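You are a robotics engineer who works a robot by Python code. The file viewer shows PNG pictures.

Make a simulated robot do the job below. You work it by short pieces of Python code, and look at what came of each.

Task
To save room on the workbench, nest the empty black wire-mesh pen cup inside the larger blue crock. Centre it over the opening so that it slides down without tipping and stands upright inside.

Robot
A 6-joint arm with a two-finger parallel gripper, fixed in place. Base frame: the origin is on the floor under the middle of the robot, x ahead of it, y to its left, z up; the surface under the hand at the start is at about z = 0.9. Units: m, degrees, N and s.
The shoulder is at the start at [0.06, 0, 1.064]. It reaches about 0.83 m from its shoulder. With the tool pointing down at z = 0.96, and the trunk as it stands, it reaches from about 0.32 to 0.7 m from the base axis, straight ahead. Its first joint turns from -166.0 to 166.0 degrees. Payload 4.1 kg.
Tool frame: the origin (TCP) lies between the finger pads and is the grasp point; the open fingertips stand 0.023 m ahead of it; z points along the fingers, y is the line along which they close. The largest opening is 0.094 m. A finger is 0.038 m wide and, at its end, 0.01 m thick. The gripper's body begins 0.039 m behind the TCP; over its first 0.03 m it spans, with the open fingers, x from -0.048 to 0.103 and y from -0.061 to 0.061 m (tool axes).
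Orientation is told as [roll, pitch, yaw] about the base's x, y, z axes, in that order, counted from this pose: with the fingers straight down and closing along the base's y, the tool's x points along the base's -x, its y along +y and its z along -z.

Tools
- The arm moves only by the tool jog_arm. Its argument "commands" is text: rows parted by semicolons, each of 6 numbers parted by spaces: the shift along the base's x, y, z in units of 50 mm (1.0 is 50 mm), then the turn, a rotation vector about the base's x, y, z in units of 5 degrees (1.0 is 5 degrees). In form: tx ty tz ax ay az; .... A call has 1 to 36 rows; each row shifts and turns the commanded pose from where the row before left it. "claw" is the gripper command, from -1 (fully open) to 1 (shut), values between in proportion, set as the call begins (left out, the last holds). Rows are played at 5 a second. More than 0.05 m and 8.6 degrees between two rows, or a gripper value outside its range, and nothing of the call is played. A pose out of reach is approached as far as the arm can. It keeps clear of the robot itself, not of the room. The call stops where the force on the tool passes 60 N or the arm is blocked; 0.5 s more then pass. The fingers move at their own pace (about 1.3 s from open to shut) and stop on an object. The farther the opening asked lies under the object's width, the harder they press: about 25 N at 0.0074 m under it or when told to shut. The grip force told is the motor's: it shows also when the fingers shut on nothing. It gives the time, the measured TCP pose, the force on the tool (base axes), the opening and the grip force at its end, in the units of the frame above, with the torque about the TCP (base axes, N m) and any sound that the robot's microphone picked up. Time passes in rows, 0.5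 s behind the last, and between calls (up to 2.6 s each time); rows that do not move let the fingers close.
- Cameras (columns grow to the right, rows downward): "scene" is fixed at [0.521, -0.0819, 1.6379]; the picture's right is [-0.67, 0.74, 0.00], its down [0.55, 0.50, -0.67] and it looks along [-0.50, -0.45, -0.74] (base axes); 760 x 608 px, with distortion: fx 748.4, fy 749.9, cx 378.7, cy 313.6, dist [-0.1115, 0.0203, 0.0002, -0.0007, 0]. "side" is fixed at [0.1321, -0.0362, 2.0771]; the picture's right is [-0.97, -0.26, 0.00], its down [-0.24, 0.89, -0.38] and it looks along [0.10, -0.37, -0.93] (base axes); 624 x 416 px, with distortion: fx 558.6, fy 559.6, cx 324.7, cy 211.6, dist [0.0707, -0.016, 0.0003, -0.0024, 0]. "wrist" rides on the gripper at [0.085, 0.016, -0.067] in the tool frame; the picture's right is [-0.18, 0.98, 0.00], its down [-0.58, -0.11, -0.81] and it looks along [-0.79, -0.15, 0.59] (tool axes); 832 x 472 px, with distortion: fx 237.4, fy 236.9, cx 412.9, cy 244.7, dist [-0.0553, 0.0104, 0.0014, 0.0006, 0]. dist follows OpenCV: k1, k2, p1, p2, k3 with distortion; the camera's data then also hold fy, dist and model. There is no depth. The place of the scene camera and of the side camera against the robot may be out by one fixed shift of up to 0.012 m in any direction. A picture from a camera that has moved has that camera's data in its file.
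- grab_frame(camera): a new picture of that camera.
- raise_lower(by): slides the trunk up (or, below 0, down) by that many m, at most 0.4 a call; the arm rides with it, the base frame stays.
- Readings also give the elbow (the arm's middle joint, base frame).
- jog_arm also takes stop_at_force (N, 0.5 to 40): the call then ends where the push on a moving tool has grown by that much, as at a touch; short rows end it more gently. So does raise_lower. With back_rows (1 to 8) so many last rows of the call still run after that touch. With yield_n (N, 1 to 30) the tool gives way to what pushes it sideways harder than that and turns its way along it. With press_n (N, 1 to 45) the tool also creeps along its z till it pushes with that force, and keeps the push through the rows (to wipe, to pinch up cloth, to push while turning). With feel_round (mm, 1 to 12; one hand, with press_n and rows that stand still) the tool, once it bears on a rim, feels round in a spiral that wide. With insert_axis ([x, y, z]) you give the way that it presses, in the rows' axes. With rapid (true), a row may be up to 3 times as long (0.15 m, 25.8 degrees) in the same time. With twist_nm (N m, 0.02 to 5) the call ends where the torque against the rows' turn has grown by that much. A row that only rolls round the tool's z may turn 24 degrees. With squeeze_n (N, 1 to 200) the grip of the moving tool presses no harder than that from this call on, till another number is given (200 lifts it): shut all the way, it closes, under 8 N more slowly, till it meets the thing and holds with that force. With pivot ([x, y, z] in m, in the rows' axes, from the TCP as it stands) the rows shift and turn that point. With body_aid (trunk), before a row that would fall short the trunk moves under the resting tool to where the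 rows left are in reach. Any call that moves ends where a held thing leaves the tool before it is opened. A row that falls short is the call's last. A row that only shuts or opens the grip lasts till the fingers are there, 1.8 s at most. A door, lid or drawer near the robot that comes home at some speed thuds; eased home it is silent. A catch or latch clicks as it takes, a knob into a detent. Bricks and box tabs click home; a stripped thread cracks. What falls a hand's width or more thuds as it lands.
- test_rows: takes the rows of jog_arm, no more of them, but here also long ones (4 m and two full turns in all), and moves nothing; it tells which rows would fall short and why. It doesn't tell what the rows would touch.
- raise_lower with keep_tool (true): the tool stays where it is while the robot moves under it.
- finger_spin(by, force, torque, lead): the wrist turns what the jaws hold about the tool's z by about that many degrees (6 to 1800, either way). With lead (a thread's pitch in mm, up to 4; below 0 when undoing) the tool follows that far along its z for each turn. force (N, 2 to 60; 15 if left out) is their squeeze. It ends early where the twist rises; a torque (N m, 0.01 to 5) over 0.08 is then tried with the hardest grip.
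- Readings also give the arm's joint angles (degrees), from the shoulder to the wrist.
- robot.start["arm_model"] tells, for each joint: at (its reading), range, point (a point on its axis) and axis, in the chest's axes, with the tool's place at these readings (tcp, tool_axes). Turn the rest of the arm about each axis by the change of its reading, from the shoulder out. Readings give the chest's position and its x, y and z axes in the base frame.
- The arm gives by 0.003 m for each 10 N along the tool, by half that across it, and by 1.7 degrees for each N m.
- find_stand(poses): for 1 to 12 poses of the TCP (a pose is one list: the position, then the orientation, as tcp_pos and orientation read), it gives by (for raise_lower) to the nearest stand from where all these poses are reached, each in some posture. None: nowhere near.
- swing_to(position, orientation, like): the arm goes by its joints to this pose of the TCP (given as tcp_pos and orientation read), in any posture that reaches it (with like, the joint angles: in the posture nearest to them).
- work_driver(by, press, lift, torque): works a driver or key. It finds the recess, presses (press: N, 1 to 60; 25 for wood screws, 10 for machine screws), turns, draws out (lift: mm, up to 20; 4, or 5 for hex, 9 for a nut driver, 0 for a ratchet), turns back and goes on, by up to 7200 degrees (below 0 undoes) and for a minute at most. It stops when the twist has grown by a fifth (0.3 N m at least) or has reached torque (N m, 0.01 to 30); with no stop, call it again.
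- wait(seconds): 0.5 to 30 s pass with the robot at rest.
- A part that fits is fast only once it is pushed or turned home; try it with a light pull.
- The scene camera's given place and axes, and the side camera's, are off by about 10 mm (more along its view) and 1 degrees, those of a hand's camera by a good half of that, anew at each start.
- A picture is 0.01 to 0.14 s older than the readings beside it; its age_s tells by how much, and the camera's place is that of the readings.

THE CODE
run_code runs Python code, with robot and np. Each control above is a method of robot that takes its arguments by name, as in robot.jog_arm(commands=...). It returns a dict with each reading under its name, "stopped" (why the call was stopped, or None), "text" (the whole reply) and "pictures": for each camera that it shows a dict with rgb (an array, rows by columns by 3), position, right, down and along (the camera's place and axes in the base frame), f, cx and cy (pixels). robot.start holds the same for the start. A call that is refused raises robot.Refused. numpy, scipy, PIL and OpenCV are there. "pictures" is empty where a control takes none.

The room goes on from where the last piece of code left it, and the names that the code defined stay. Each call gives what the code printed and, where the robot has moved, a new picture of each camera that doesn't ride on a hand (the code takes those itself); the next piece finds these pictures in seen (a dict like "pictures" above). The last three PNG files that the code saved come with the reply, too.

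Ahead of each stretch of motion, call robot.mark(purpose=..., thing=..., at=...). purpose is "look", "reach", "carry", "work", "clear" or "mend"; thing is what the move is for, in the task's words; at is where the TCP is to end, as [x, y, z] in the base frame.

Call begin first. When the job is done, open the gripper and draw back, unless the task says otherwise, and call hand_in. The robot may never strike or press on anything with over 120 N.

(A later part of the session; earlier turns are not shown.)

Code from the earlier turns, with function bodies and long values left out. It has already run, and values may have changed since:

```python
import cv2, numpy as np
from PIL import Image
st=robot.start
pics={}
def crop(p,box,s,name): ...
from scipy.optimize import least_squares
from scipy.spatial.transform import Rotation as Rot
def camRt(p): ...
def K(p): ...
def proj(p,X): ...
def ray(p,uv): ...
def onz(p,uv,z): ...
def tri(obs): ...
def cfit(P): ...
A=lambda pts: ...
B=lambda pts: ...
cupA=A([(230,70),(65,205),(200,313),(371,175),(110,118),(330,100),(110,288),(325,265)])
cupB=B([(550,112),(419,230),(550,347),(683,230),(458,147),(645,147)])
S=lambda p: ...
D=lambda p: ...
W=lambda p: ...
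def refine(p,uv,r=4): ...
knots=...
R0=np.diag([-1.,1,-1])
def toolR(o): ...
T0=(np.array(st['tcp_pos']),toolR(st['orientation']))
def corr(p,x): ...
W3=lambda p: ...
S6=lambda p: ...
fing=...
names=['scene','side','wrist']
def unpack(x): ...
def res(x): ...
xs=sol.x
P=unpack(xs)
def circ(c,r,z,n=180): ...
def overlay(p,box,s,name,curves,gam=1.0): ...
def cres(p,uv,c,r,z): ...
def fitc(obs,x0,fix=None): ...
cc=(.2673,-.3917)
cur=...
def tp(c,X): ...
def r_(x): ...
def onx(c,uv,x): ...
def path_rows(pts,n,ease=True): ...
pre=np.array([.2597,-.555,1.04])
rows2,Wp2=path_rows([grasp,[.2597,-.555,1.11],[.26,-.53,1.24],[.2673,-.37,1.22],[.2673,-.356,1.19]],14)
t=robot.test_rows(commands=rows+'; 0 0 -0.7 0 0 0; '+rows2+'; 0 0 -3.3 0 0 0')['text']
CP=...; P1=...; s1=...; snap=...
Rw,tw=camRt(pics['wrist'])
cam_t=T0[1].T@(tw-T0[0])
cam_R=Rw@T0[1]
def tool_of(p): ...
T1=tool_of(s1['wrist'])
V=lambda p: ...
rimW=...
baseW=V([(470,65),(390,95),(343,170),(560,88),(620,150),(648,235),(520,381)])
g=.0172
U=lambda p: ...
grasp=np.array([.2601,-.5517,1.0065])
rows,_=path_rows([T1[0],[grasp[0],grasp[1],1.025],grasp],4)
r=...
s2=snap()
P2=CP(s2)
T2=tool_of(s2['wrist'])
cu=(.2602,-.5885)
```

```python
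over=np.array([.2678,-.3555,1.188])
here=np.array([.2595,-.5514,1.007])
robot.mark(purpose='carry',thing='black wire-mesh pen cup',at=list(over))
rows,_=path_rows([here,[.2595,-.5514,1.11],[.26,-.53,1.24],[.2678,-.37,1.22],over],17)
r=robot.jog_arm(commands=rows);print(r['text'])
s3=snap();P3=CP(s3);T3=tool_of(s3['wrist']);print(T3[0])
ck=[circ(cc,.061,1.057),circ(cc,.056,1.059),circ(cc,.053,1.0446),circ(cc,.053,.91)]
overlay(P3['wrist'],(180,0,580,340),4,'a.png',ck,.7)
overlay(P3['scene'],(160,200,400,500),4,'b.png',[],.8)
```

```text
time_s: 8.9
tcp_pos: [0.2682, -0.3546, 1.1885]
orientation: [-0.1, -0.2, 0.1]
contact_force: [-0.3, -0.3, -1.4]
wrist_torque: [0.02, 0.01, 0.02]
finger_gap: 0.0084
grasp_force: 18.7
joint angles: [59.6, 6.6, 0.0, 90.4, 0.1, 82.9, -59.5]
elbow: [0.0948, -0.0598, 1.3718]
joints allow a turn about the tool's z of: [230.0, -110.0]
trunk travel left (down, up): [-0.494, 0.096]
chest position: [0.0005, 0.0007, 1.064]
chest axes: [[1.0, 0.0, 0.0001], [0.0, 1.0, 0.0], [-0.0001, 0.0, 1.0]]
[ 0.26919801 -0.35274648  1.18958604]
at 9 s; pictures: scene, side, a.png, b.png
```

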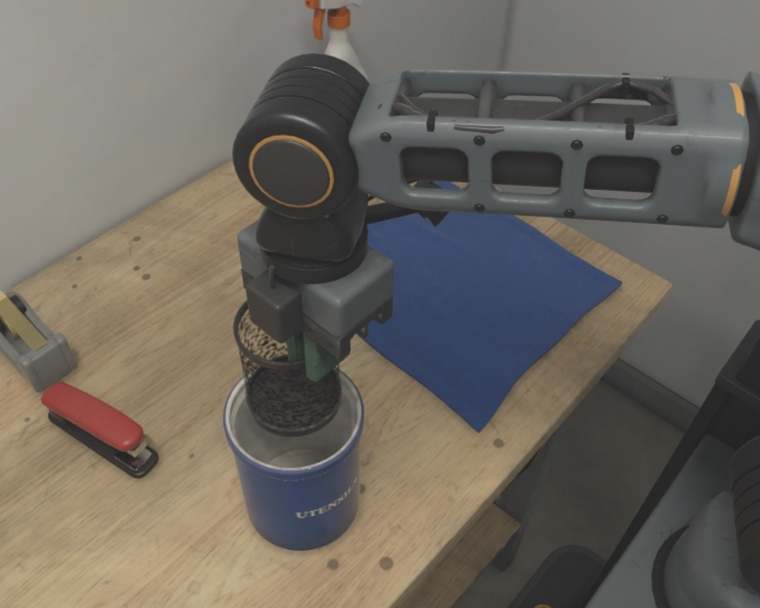

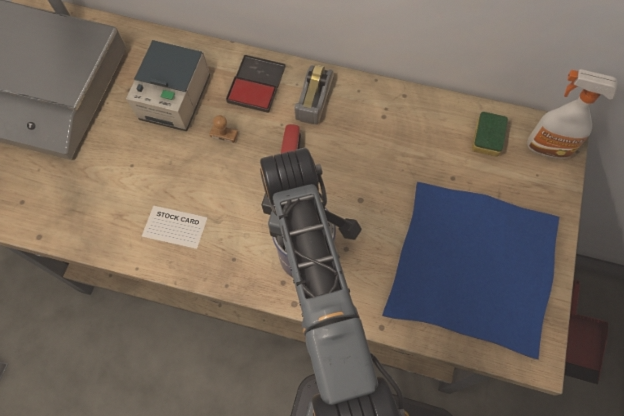

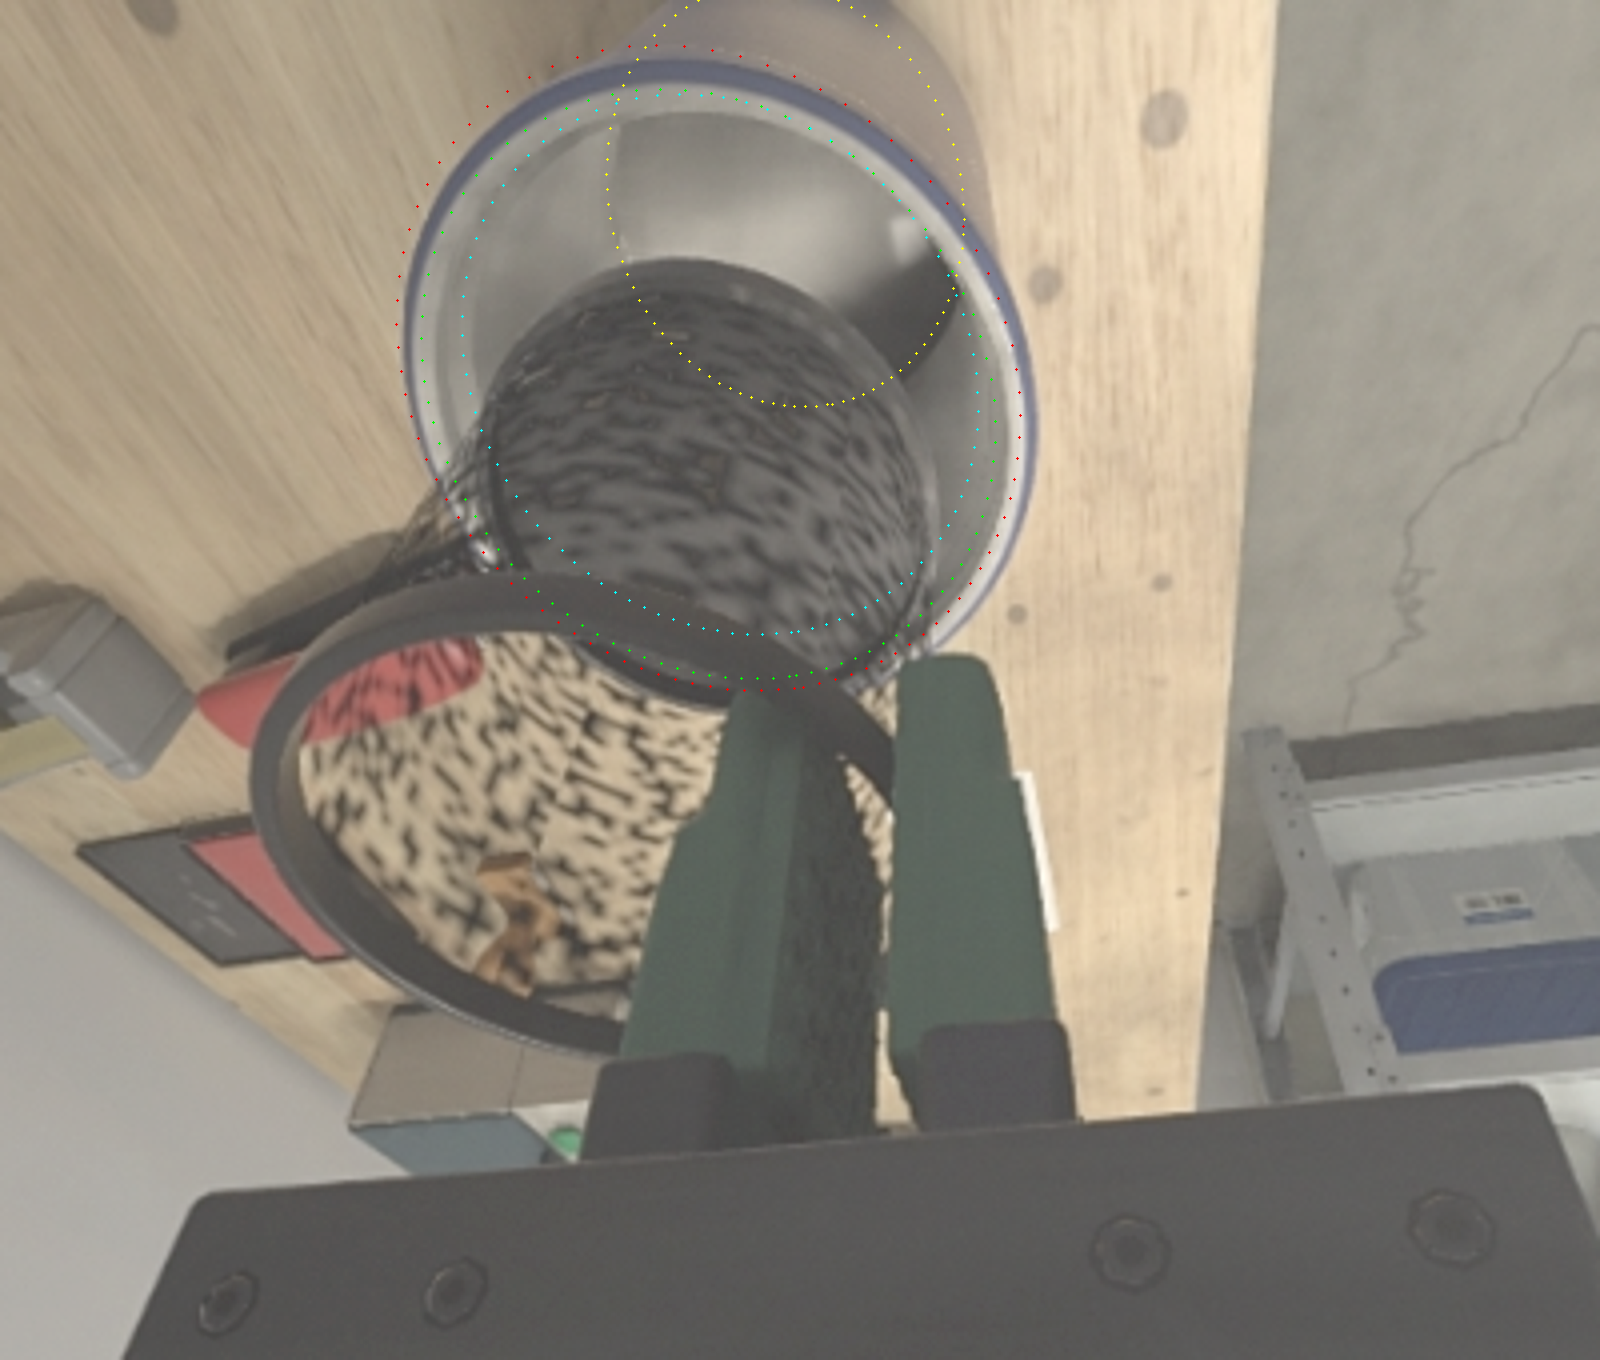

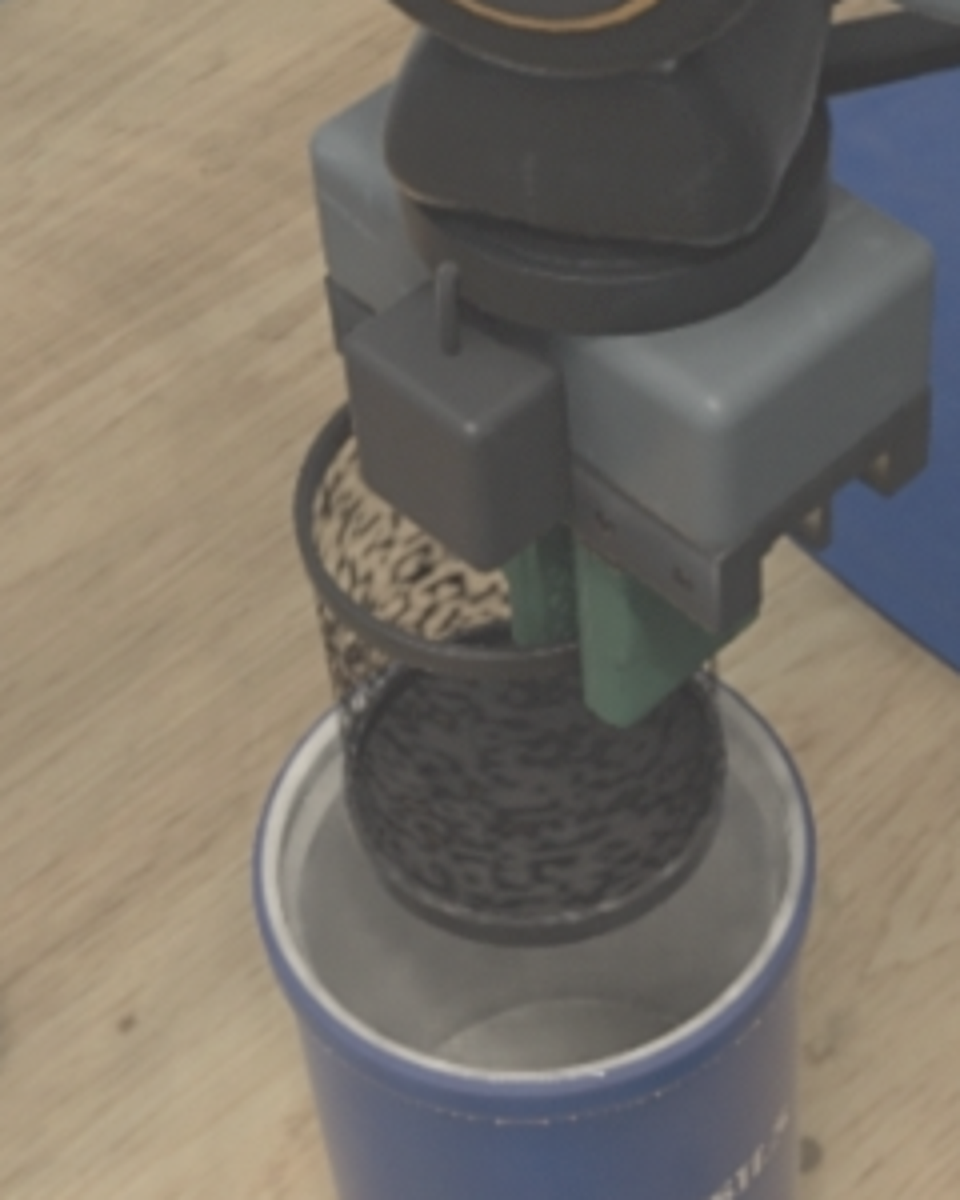

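```python
am=st['arm_model']
def fk(q,chest=(.0006,.0006,1.064)):
    R=np.eye(3);t=np.zeros(3)
    for i in range(7):
        ax=np.array(am['axis'][i]);p=np.array(am['point'][i])
        Ri=Rot.from_rotvec(ax*np.radians(q[i]-am['at'][i])).as_matrix(); ti=p-Ri@p
        t=R@ti+t;R=R@Ri
    return R@np.array(am['tcp'])+t+chest,R@np.array(am['tool_axes']).T
Q=[st['joint angles'],[70.3,47.4,0,54.3,.1,78.3,-70.3],[70.2,47.4,0,59.8,.1,72.8,-70.2],r['joint angles']]
for q in Q:
    p,R=fk(q);print(p.round(4),Rot.from_matrix(R@R0).as_euler('xyz',degrees=True).round(2))
Y=lambda p:(np.array(p,float)+.5)/4-.5+[180,0]
Z=lambda p:(np.array(p,float)+.5)/4-.5+[160,200]
KX=[np.r_[xs[19+2*j:21+2*j],xs[18]] for j in range(len(knots))]
im=s3['wrist']['rgb'].copy(); im=cv2.resize(im,None,fx=2,fy=2,interpolation=cv2.INTER_CUBIC)
for j,X in enumerate(KX):
    u=(proj(P3['wrist'],X)[0]+.5)*2-.5
    if 0<u[0]<1664 and 0<u[1]<944:
        cv2.circle(im,(int(u[0]),int(u[1])),14,(255,0,0),1);cv2.putText(im,str(j),(int(u[0])+14,int(u[1])),0,.6,(255,0,0),1)
Image.fromarray(im).save('a.png')
overlay(P3['wrist'],(270,0,450,190),8,'b.png',[],.8)
overlay(P['scene'],(215,345,375,490),8,'c.png',[],.8)
```

```text
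[ 0.1155 -0.3384  1.1761] [-0.  0.  0.]
[ 0.2603 -0.5561  1.0389] [ 0.03 -0.09 -0.02]
[ 0.2597 -0.5514  1.0067] [ 0.03 -0.09 -0.02]
[ 0.2688 -0.3536  1.1879] [-0.04 -0.13 -0.11]
at 9 s; pictures: a.png, b.png, c.png
```

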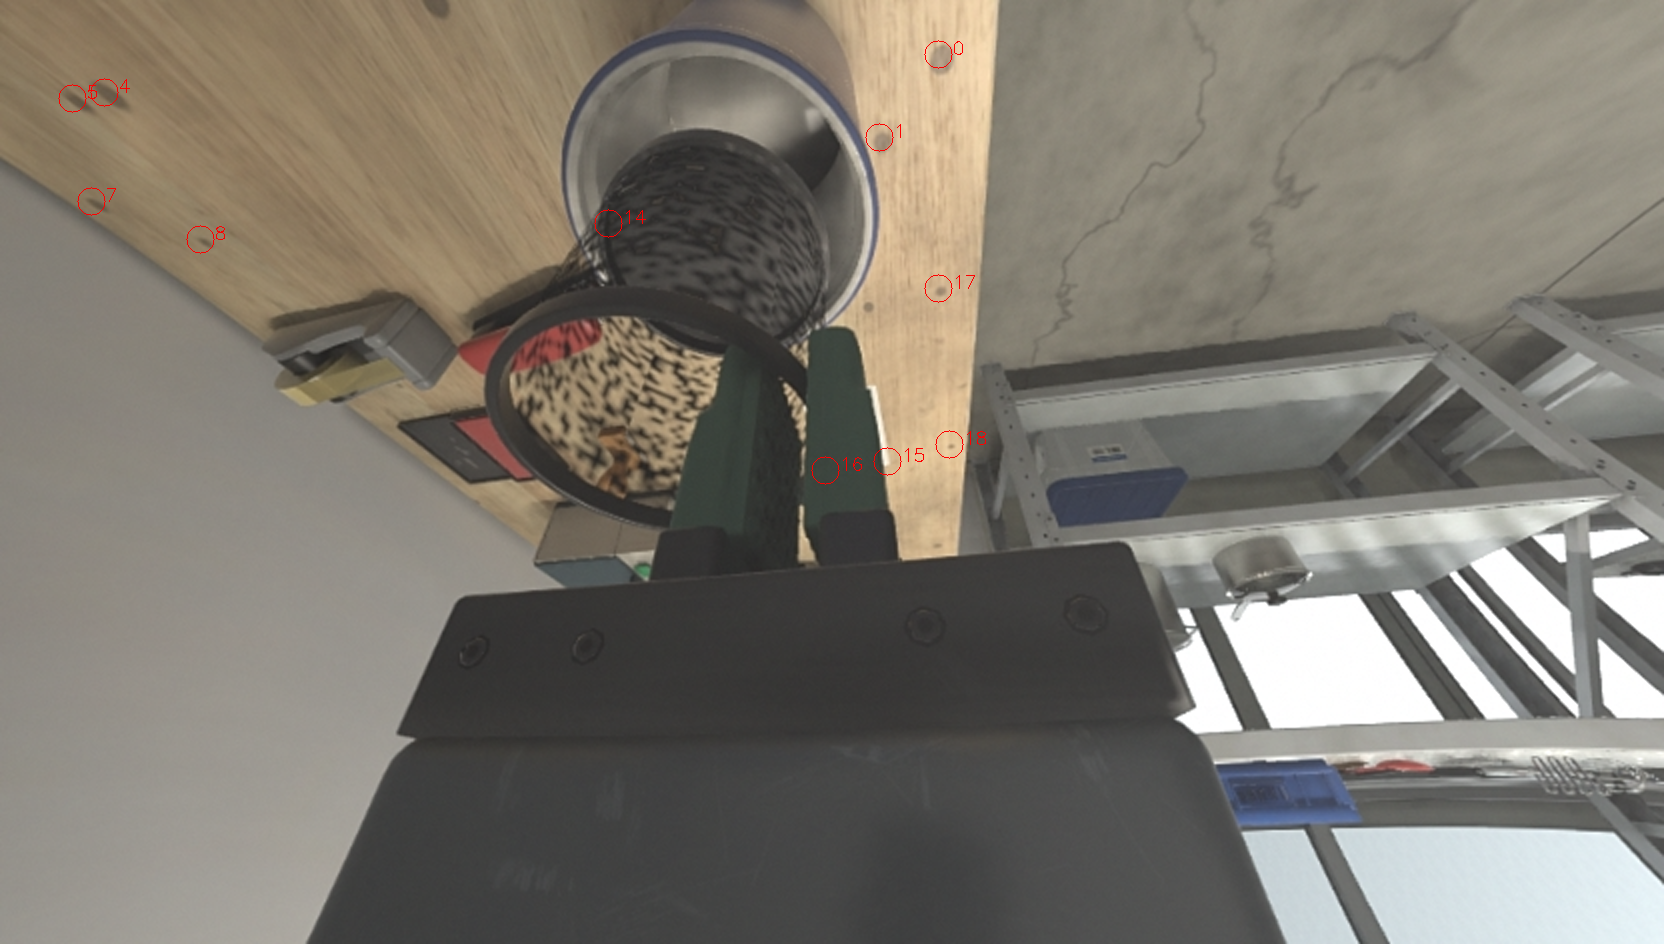

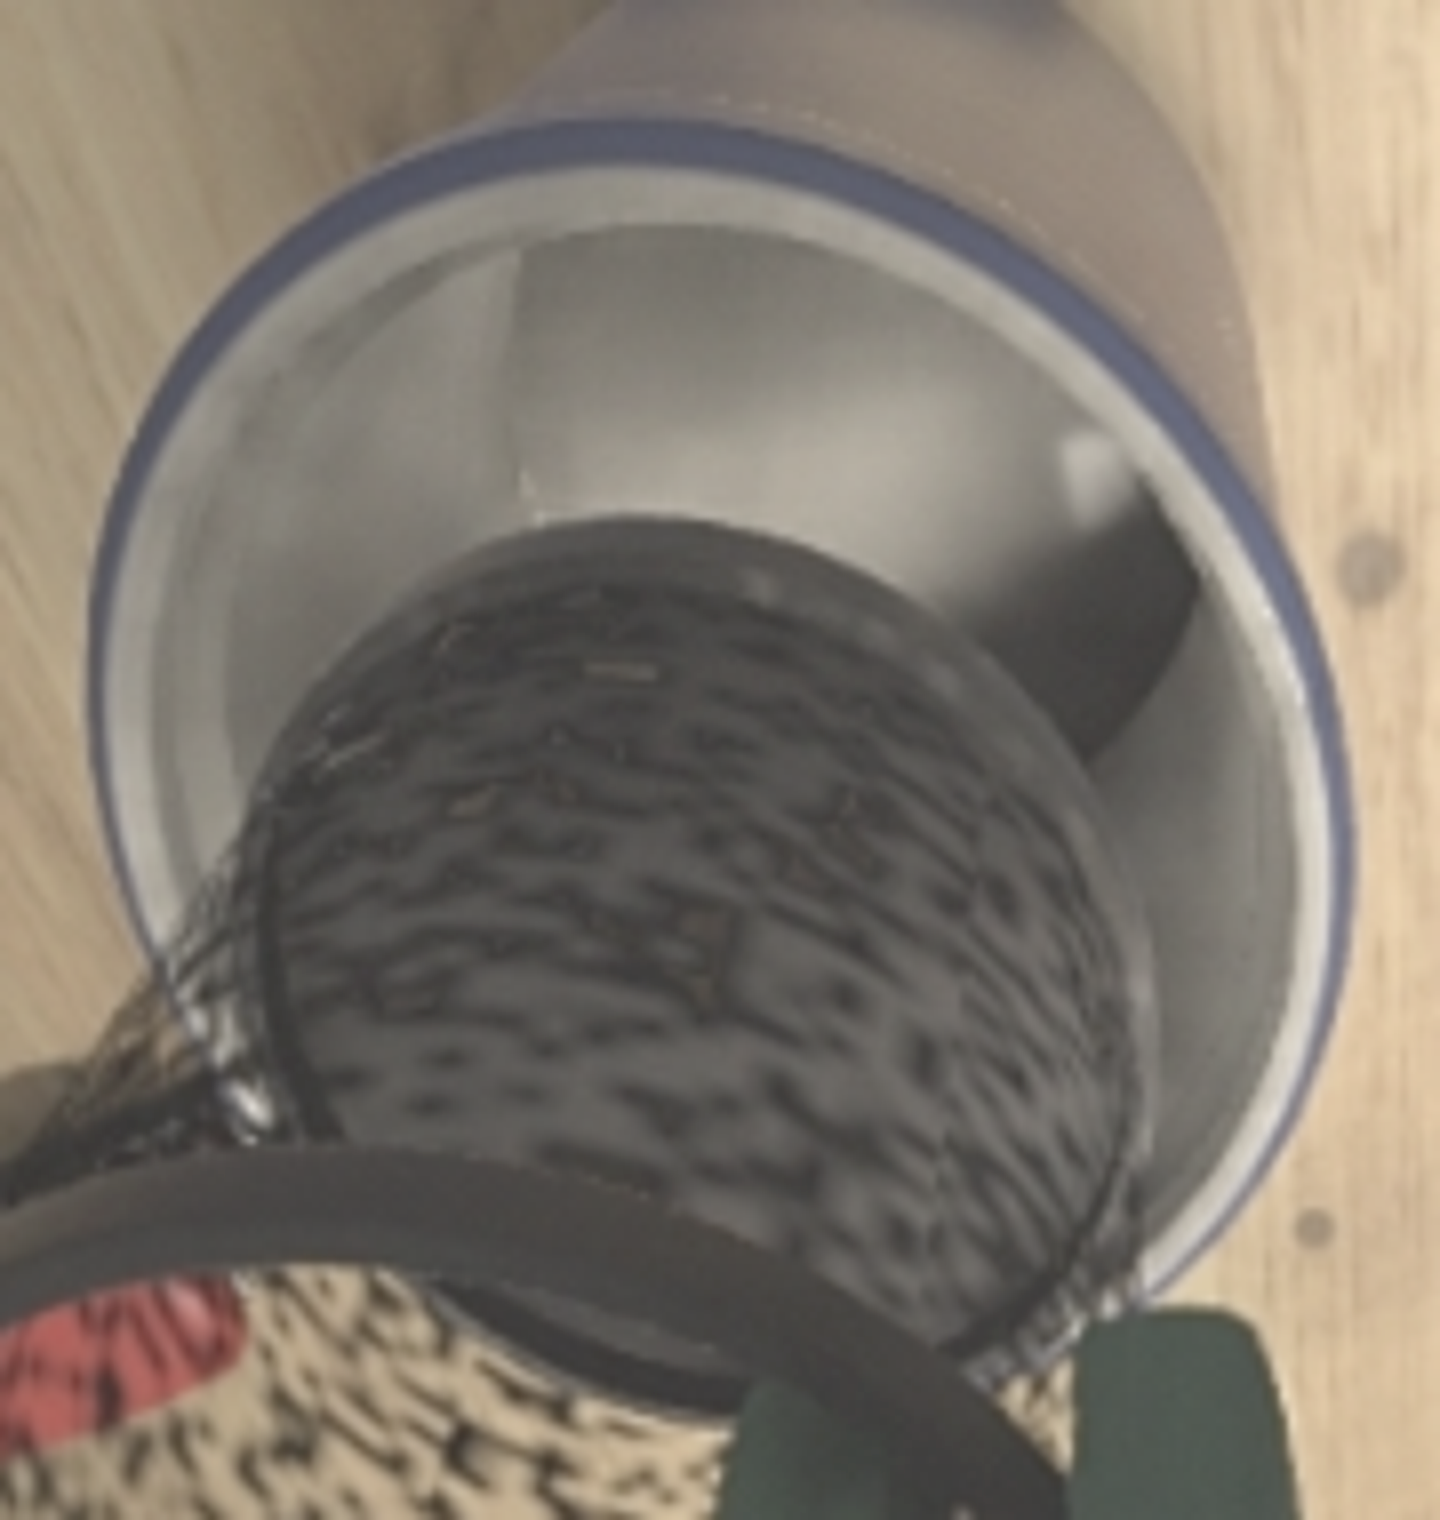

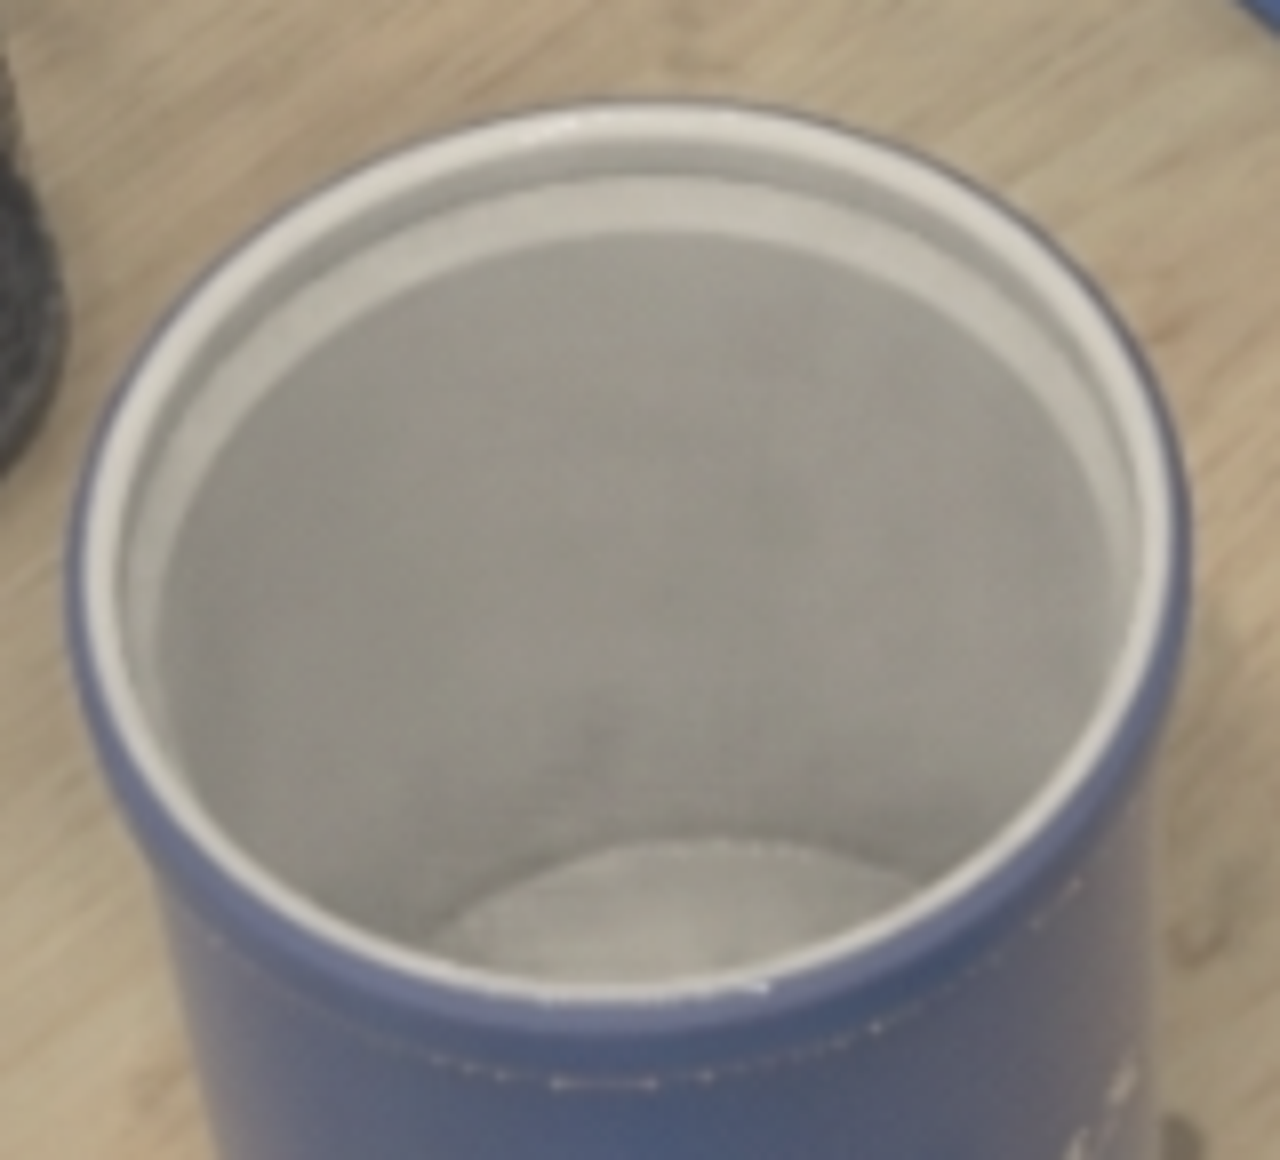

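```python
E=lambda p:(np.array(p,float)+.5)/8-.5+[270,0]
F=lambda p:(np.array(p,float)+.5)/8-.5+[215,345]
rimE=E([(640,164),(400,222),(230,350),(140,500),(103,690),(135,900),(850,209),(1050,325),(1200,490),(1295,670),(1330,870),(1300,1065),(1220,1215)])
rimF=F([(660,102),(400,156),(200,312),(84,580),(150,780),(330,932),(610,1002),(900,930),(1090,762),(1172,535),(1090,318),(900,160)])
rimW0=W([(840,542),(700,574),(617,668),(680,765),(870,829),(1020,792),(1088,700),(1000,588)])
rimB=B([(340,529),(128,735),(335,940),(558,730)])
boreF=F([(660,232),(420,287),(250,420),(160,610),(900,280),(1050,412),(1112,560)])
boreE=E([(222,640),(240,500),(238,760)])
floorE=E([(521,260),(517,400),(538,515),(1198,590),(1160,680),(1095,760)])
floorF=F([(730,838),(600,850),(460,905),(915,877)])
k3={0:Y((1164,119)),1:Y((1044,284)),17:Y((1161,582)),18:Y((1182,892)),4:S((114,98)),5:S((79,103)),7:S((97,205)),8:S((206,243)),15:Y((1058,929))}
k1={14:V((772,368)),15:V((1129,649)),18:V((1193,735))}
k2={14:V((769,433)),15:V((1146,703)),18:V((1208,781))}
TF=[fk(q) for q in Q]
def wcam(T,x):
    q=dict(pics['wrist']); R=cam_R@T[1].T; q['position']=T[0]+T[1]@cam_t; q['right'],q['down'],q['along']=R
    return corr(q,x)
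gr=[(0,c,X,uv) for c,X,uv in fing]+[(1,'wrist',(.019,.0172,.023),V((703,394))),(1,'wrist',(.019,-.0172,.023),V((473,432))),
 (1,'scene',(-.019,.027,.0225),U((522,823))),(1,'scene',(.019,.027,.0225),U((660,720))),(1,'scene',(-.019,-.0172,.023),U((383,706))),(2,'scene',(-.019,.014,.0225),U((520,892))),(3,'scene',(-.019,.014,.0225),Z((623,731)))]
rl=[(0,'wrist',(1,-1),W3((147,505))),(0,'wrist',(1,1),W3((1157,423))),(0,'scene',(-1,1),S6((748,744))),(0,'scene',(-1,-1),S6((179,410))),(1,'scene',(-1,1),U((510,693))),(1,'scene',(1,1),U((713,543))),(2,'scene',(-1,1),U((548,808))),(2,'scene',(1,1),U((752,660))),(3,'scene',(-1,1),Z((720,637))),(3,'scene',(1,1),Z((927,465))),(3,'scene',(-1,-1),Z((334,347)))]
nk=len(knots)
def unp(x):
    Ts=[(TF[i][0]+x[19+2*nk+3*i:22+2*nk+3*i],TF[i][1]) for i in range(4)]
    C={'scene':corr(pics['scene'],x[:6]),'side':corr(pics['side'],x[6:12])}
    Wc=[wcam(T,x[12:18]) for T in Ts]
    return Ts,C,Wc,x[31+2*nk:]
def res2(x):
    Ts,C,Wc,e=unp(x); C['wrist']=Wc[0]; zt=x[18]; r=[]
    for i,c in enumerate(names):
        s=0.55 if c=='wrist' else 1
        r+=list(x[6*i:6*i+3]/(np.array([.01,.01,.02])*s)); r+=list(x[6*i+3:6*i+6]/(np.radians(.8)*s))
    r+=list(x[19+2*nk:31+2*nk]/.001)
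    for j,k in enumerate(knots):
        X=np.r_[x[19+2*j:21+2*j],zt+(0.002 if j in(11,12,13) else 0)]; sg=(0.4 if j not in (11,12,13,15,16) else 1)
        for c,uv in k.items(): r+=list((proj(C[c],X)[0]-uv)/sg)
        for i,kk in((1,k1),(2,k2),(3,k3)):
            if j in kk: r+=list((proj(Wc[i],X)[0]-kk[j])/sg)
    for i,c,X,uv in gr: r+=list((proj(Wc[i] if c=='wrist' else C[c],Ts[i][0]+Ts[i][1]@np.array(X))[0]-uv)/1.)
    for i,c,sg,uv in rl: r+=list((proj(Wc[i] if c=='wrist' else C[c],Ts[i][0]+Ts[i][1]@np.array([sg[0]*e[0],sg[1]*e[1],-.039]))[0]-uv)/.8)
    for p,uv in((Wc[3],rimE),(C['scene'],rimF),(Wc[0],rimW0),(C['side'],rimB)): r+=list(cres(p,uv,e[2:4],e[4],e[5])/.4)
    for p,uv in((Wc[3],boreE),(C['scene'],boreF)): r+=list(cres(p,uv,e[2:4],e[6],e[7])/.6)
    for p,uv in((Wc[3],floorE),(C['scene'],floorF)): r+=list(cres(p,uv,e[2:4],e[8],e[9])/.6)
    return np.array(r)
x0=np.r_[xs,np.zeros(12),.026,.0466,.268,-.39,.06,1.06,.053,1.045,.053,.91]
sol2=least_squares(res2,x0,loss='soft_l1',x_scale=.01,max_nfev=25); x2=sol2.x
Ts,C,Wc,e=unp(x2)
print(x2[:18].reshape(3,6).round(4),'table',x2[18]);print('e',e.round(4));print([T[0].round(4) for T in Ts]);print(sol2.fun.round(1))
print('tcp - crock',(Ts[3][0]-[e[2],e[3],e[5]]).round(4))
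print('cup base',fitc([(Wc[3],E([(650,514),(450,560),(300,700),(850,560),(1020,700),(1120,870),(1160,1040),(550,1375),(700,1425)])),(C['scene'],Z([(530,947),(420,912),(345,790),(650,900),(727,770)]))],[.268,-.39,.041,1.085]))
print('cup rim',fitc([(Wc[3],Y([(250,790),(290,678),(400,595),(530,572),(700,602),(850,705),(300,910),(430,1008),(600,1055)])),(C['scene'],Z([(294,510),(320,430),(330,600),(420,660),(520,675)]))],[.268,-.39,.041,1.178]))
```

```text
[[ 0.0011  0.0104  0.0342  0.0011 -0.0211  0.0107]
 [-0.003   0.0072  0.0073 -0.0033 -0.0038  0.0021]
 [ 0.0068  0.0027  0.002   0.0034 -0.0065  0.0025]] table 0.8988942594198895
e [ 0.0256  0.0471  0.2692 -0.3906  0.0594  1.0603  0.0541  1.0429  0.0519
  0.914 ]
[array([ 0.1161, -0.3385,  1.176 ]), array([ 0.2603, -0.556 ,  1.0384]), array([ 0.2595, -0.5516,  1.0072]), array([ 0.2685, -0.3535,  1.188 ])]
[ 0.1  1.   1.7  0.1 -1.5  0.8 -0.3  0.7  0.4 -0.2 -0.3  0.2  1.2  0.5
  0.2  0.4 -0.9  0.3  0.6 -0.1 -0.1  0.   0.1 -0.4 -0.2 -0.2  0.5 -0.3
  0.1  0.1 -0.1 -0.2 -0.1  0.7  0.4  0.5 -0.4 -0.2 -0.3 -0.   0.2  0.
  0.2  0.3  0.1 -0.2  0.6  0.2  0.   0.4  0.1  0.2 -0.1  0.2  0.2  1.
 -1.2 -0.3  0.8  0.2 -1.4  0.1  0.1 -0.8  0.2  0.2  0.  -0.3  0.2  0.2
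  0.1 -0.4 -0.1 -0.4  0.4 -0.2  0.4 -0.   0.4 -0.4  0.1  0.3 -0.1  0.7
 -0.  -0.  -0.4  0.  -0.1  0.4  0.5 -0.1 -0.1 -0.6 -0.4  0.4 -1.1  0.3
 -0.2 -0.1  0.2 -1.6  0.1 -0.3 -0.3  0.1 -0.4  1.3 -0.3 -0.6 -0.6  0.1
 -0.2 -0.2  0.   0.1  0.2 -0.6  1.1 14.2 10.3 -4.3 -2.3 31.1 -4.  28.9
 12.7 -6.2 -0.1 -0.3  0.3 -0.6  0.2 -0.3  0.3  0.2  0.  -0.  -0.1 -0.2
 -0.5 -0.4  0.2 -0.7  0.1  0.5  0.2  0.5 -0.7  0.5 -0.9 -2.5 -0.4 -1.
  1.8  2.1  0.3  0.2 -0.1 -0.  -0.4 -1.6 -0.2 -0.4 -1.3 -0.5  0.1 -1.3
 -0.9 -0.3  0.6 -0.9  0.1  0.3 -0.1 -0.2 -0.9 -0.1  0.4  0.6  0.4  0.4
 -0.2  0.2  0.5  0.4 -1.4  0.   0.6  0.2  0.3  0.3  0.2  0.1 -0.1 -0.
  0.6  0.1  0.2  1.   1.  -1.9 -0.9  0.5  1.7  2.   0.1 -0.1 -0.6  0.8
  0.6  0.2 -0.   0.9  0.5 -2.8  1.  -0.5 -1.9  0.6  0.8 -0.7  0.5 -3.8
 -1.9  1.  -1.5 -0.4 -4.8 -0.3 -0.6  1.  -2.   0.7 -0.8  1.4 -0.1  0.8
  2.7 -1.3  0.2 -0.  -0.7 -0.2  1.1 -0.7 -1.1  1.8 -0.6 -1.2 -0.3 -0.1
  0.1 -0.9 -0.   1.8  0.4]
tcp - crock [-0.0007  0.0371  0.1277]
cup base (array([ 0.2683, -0.389 ,  0.0417,  1.0865]), array([ 1.2, -0.1, -1.3,  1.8, -0.1, -1.3, -0.7,  1.1,  1.6,  1.8, -0.5,
       -1.4, -0.9, -1. ]))
cup rim (array([ 0.2677, -0.3867,  0.0423,  1.1774]), array([-0.3, -2.9,  0.5,  2.2,  2.2, -3.1,  2. ,  1.5, -1.2, -0.2,  0.5,
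       -0.8,  0.2,  1. ]))
at 9 s; pictures: none, as the robot has not moved
```

```python
for kk in(k1,k2,k3): kk.pop(15)
sol2=least_squares(res2,x2,loss='soft_l1',x_scale=.01,max_nfev=25); x2=sol2.x
Ts,C,Wc,e=unp(x2)
print(x2[:18].reshape(3,6).round(4),'table',x2[18]);print('e',e.round(4));print([T[0].round(4) for T in Ts]);print(np.abs(sol2.fun).max(),sol2.fun.std())
print('tcp - crock',(Ts[3][0]-[e[2],e[3],e[5]]).round(4))
t3=Ts[3][0]; cuc=(t3[0]-.0003,t3[1]-.0355)
cv_=[circ(cuc,.041,t3[2]-.0095),circ(cuc,.041,t3[2]-.015),circ(cuc,.041,t3[2]-.107),circ(cuc,.041,t3[2]-.101),circ(e[2:4],e[4],e[5]),circ(e[2:4],e[6],e[7]),circ(e[2:4],e[8],e[9])]
Wc[3]['rgb']=s3['wrist']['rgb'];C['scene']['rgb']=s3['scene']['rgb']
overlay(Wc[3],(220,0,480,290),5,'a.png',cv_,.7)
overlay(C['scene'],(210,280,380,490),6,'b.png',cv_,.7)
```

```text
[[ 0.001   0.0103  0.0341  0.0013 -0.0211  0.0107]
 [-0.002   0.0068  0.0067 -0.003  -0.0029  0.0017]
 [ 0.0068  0.0027  0.002   0.0035 -0.0066  0.0024]] table 0.8988855757481973
e [ 0.0257  0.0471  0.2692 -0.3906  0.0595  1.0603  0.0541  1.0429  0.052
  0.9139]
[array([ 0.1161, -0.3386,  1.176 ]), array([ 0.2603, -0.556 ,  1.0384]), array([ 0.2595, -0.5515,  1.0072]), array([ 0.2685, -0.3535,  1.1881])]
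4.812349349471901 0.8200738511329498
tcp - crock [-0.0007  0.0371  0.1277]
at 9 s; pictures: a.png, b.png
```

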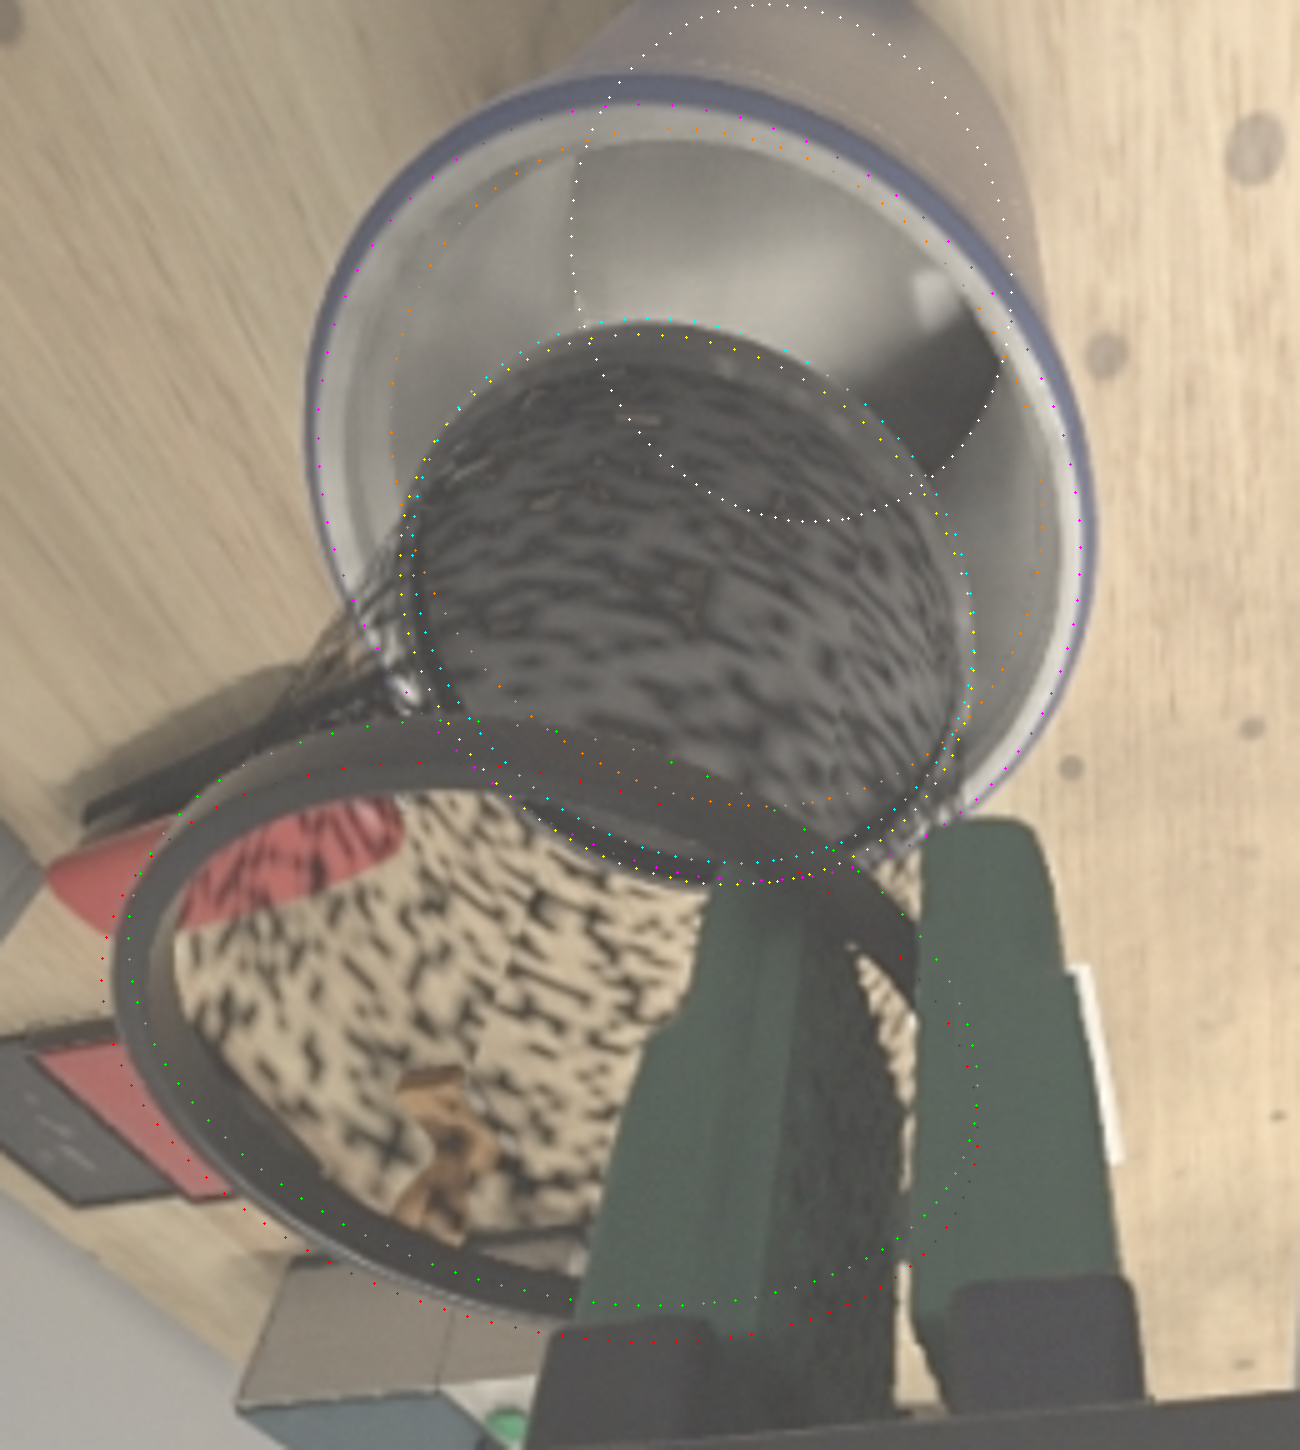

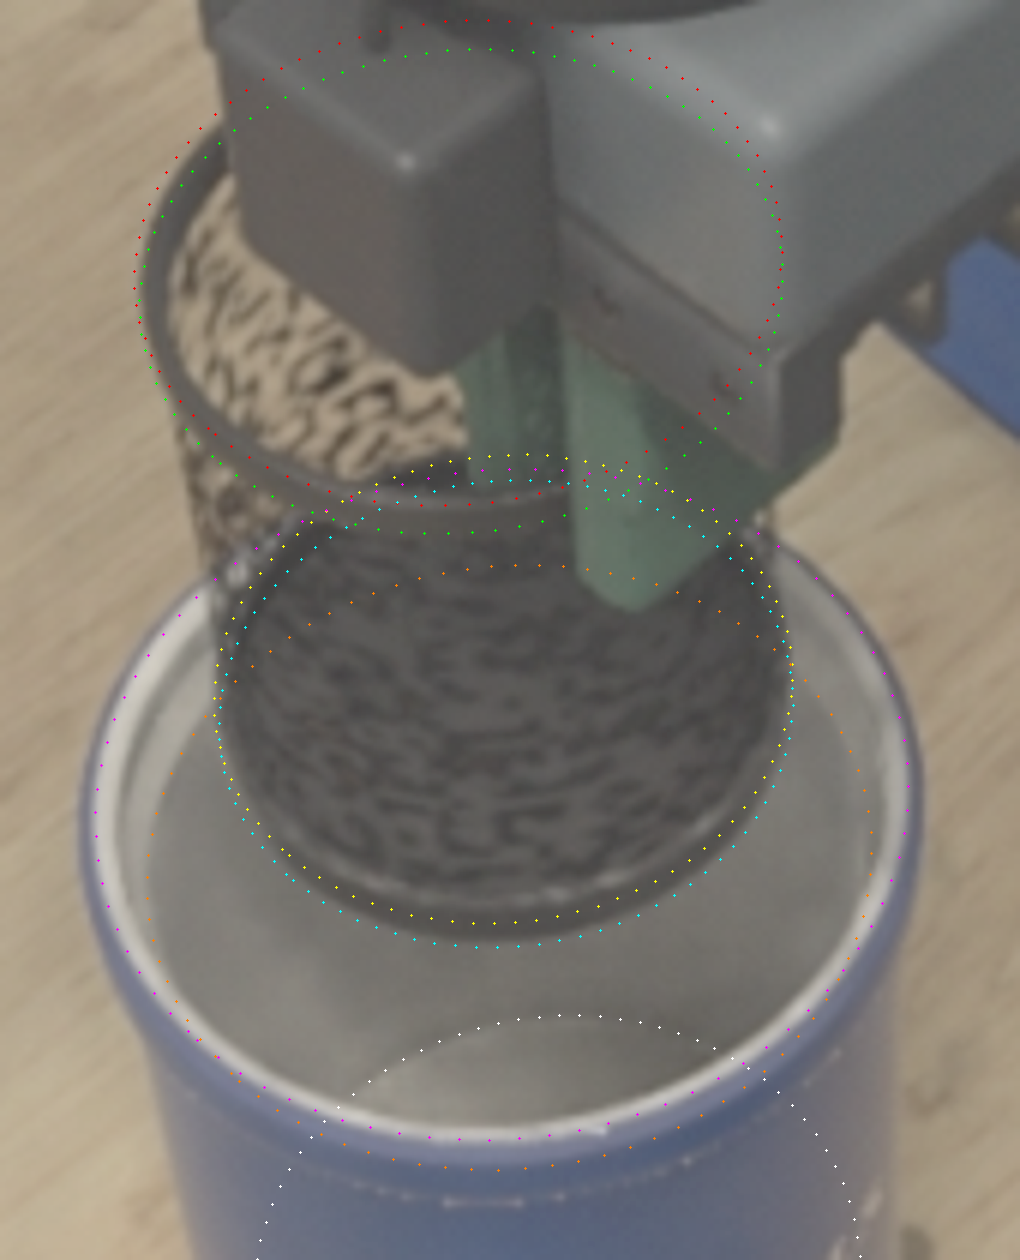

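```python
final=np.array([.2692,-.3621,1.0245])
mid=np.array([.2692,-.3621,1.078])
robot.mark(purpose='carry',thing='black wire-mesh pen cup',at=list(final))
rows,Wp=path_rows([t3,[.269,-.3545,1.15],[.2692,-.3621,1.125],mid],9)
r=robot.jog_arm(commands=rows);print(r['text'])
s4=snap();T4=fk(r['joint angles']);print(T4[0],tool_of(s4['wrist'])[0])
def show(s,T):
    w=wcam(T,x2[12:18]);w['rgb']=s['wrist']['rgb'];c=dict(C['scene']);c['rgb']=s['scene']['rgb']
    cv_=[circ(e[2:4],e[4],e[5]),circ(e[2:4],e[6],e[7]),circ(e[2:4],e[8],e[9])]
    overlay(w,(120,0,620,360),3,'a.png',cv_,.7);overlay(c,(200,300,400,560),5,'b.png',cv_[:1],.7)
    return w
w4=show(s4,T4)
```

```text
time_s: 11.1
tcp_pos: [0.2688, -0.3634, 1.0795]
orientation: [0.0, -0.2, 0.1]
contact_force: [0.1, 0.0, -1.1]
wrist_torque: [0.05, -0.02, 0.01]
finger_gap: 0.0084
grasp_force: 19.3
joint angles: [60.1, 11.4, 0.0, 103.1, 0.1, 65.5, -60.1]
elbow: [0.1121, -0.084, 1.3623]
joints allow a turn about the tool's z of: [230.0, -110.0]
trunk travel left (down, up): [-0.494, 0.096]
chest position: [0.0006, 0.0006, 1.064]
chest axes: [[1.0, 0.0, 0.0], [0.0, 1.0, 0.0001], [0.0, -0.0001, 1.0]]
[ 0.26960559 -0.36224255  1.07920396] [ 0.26899389 -0.36205672  1.07861255]
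at 11 s; pictures: scene, side, a.png, b.png
```

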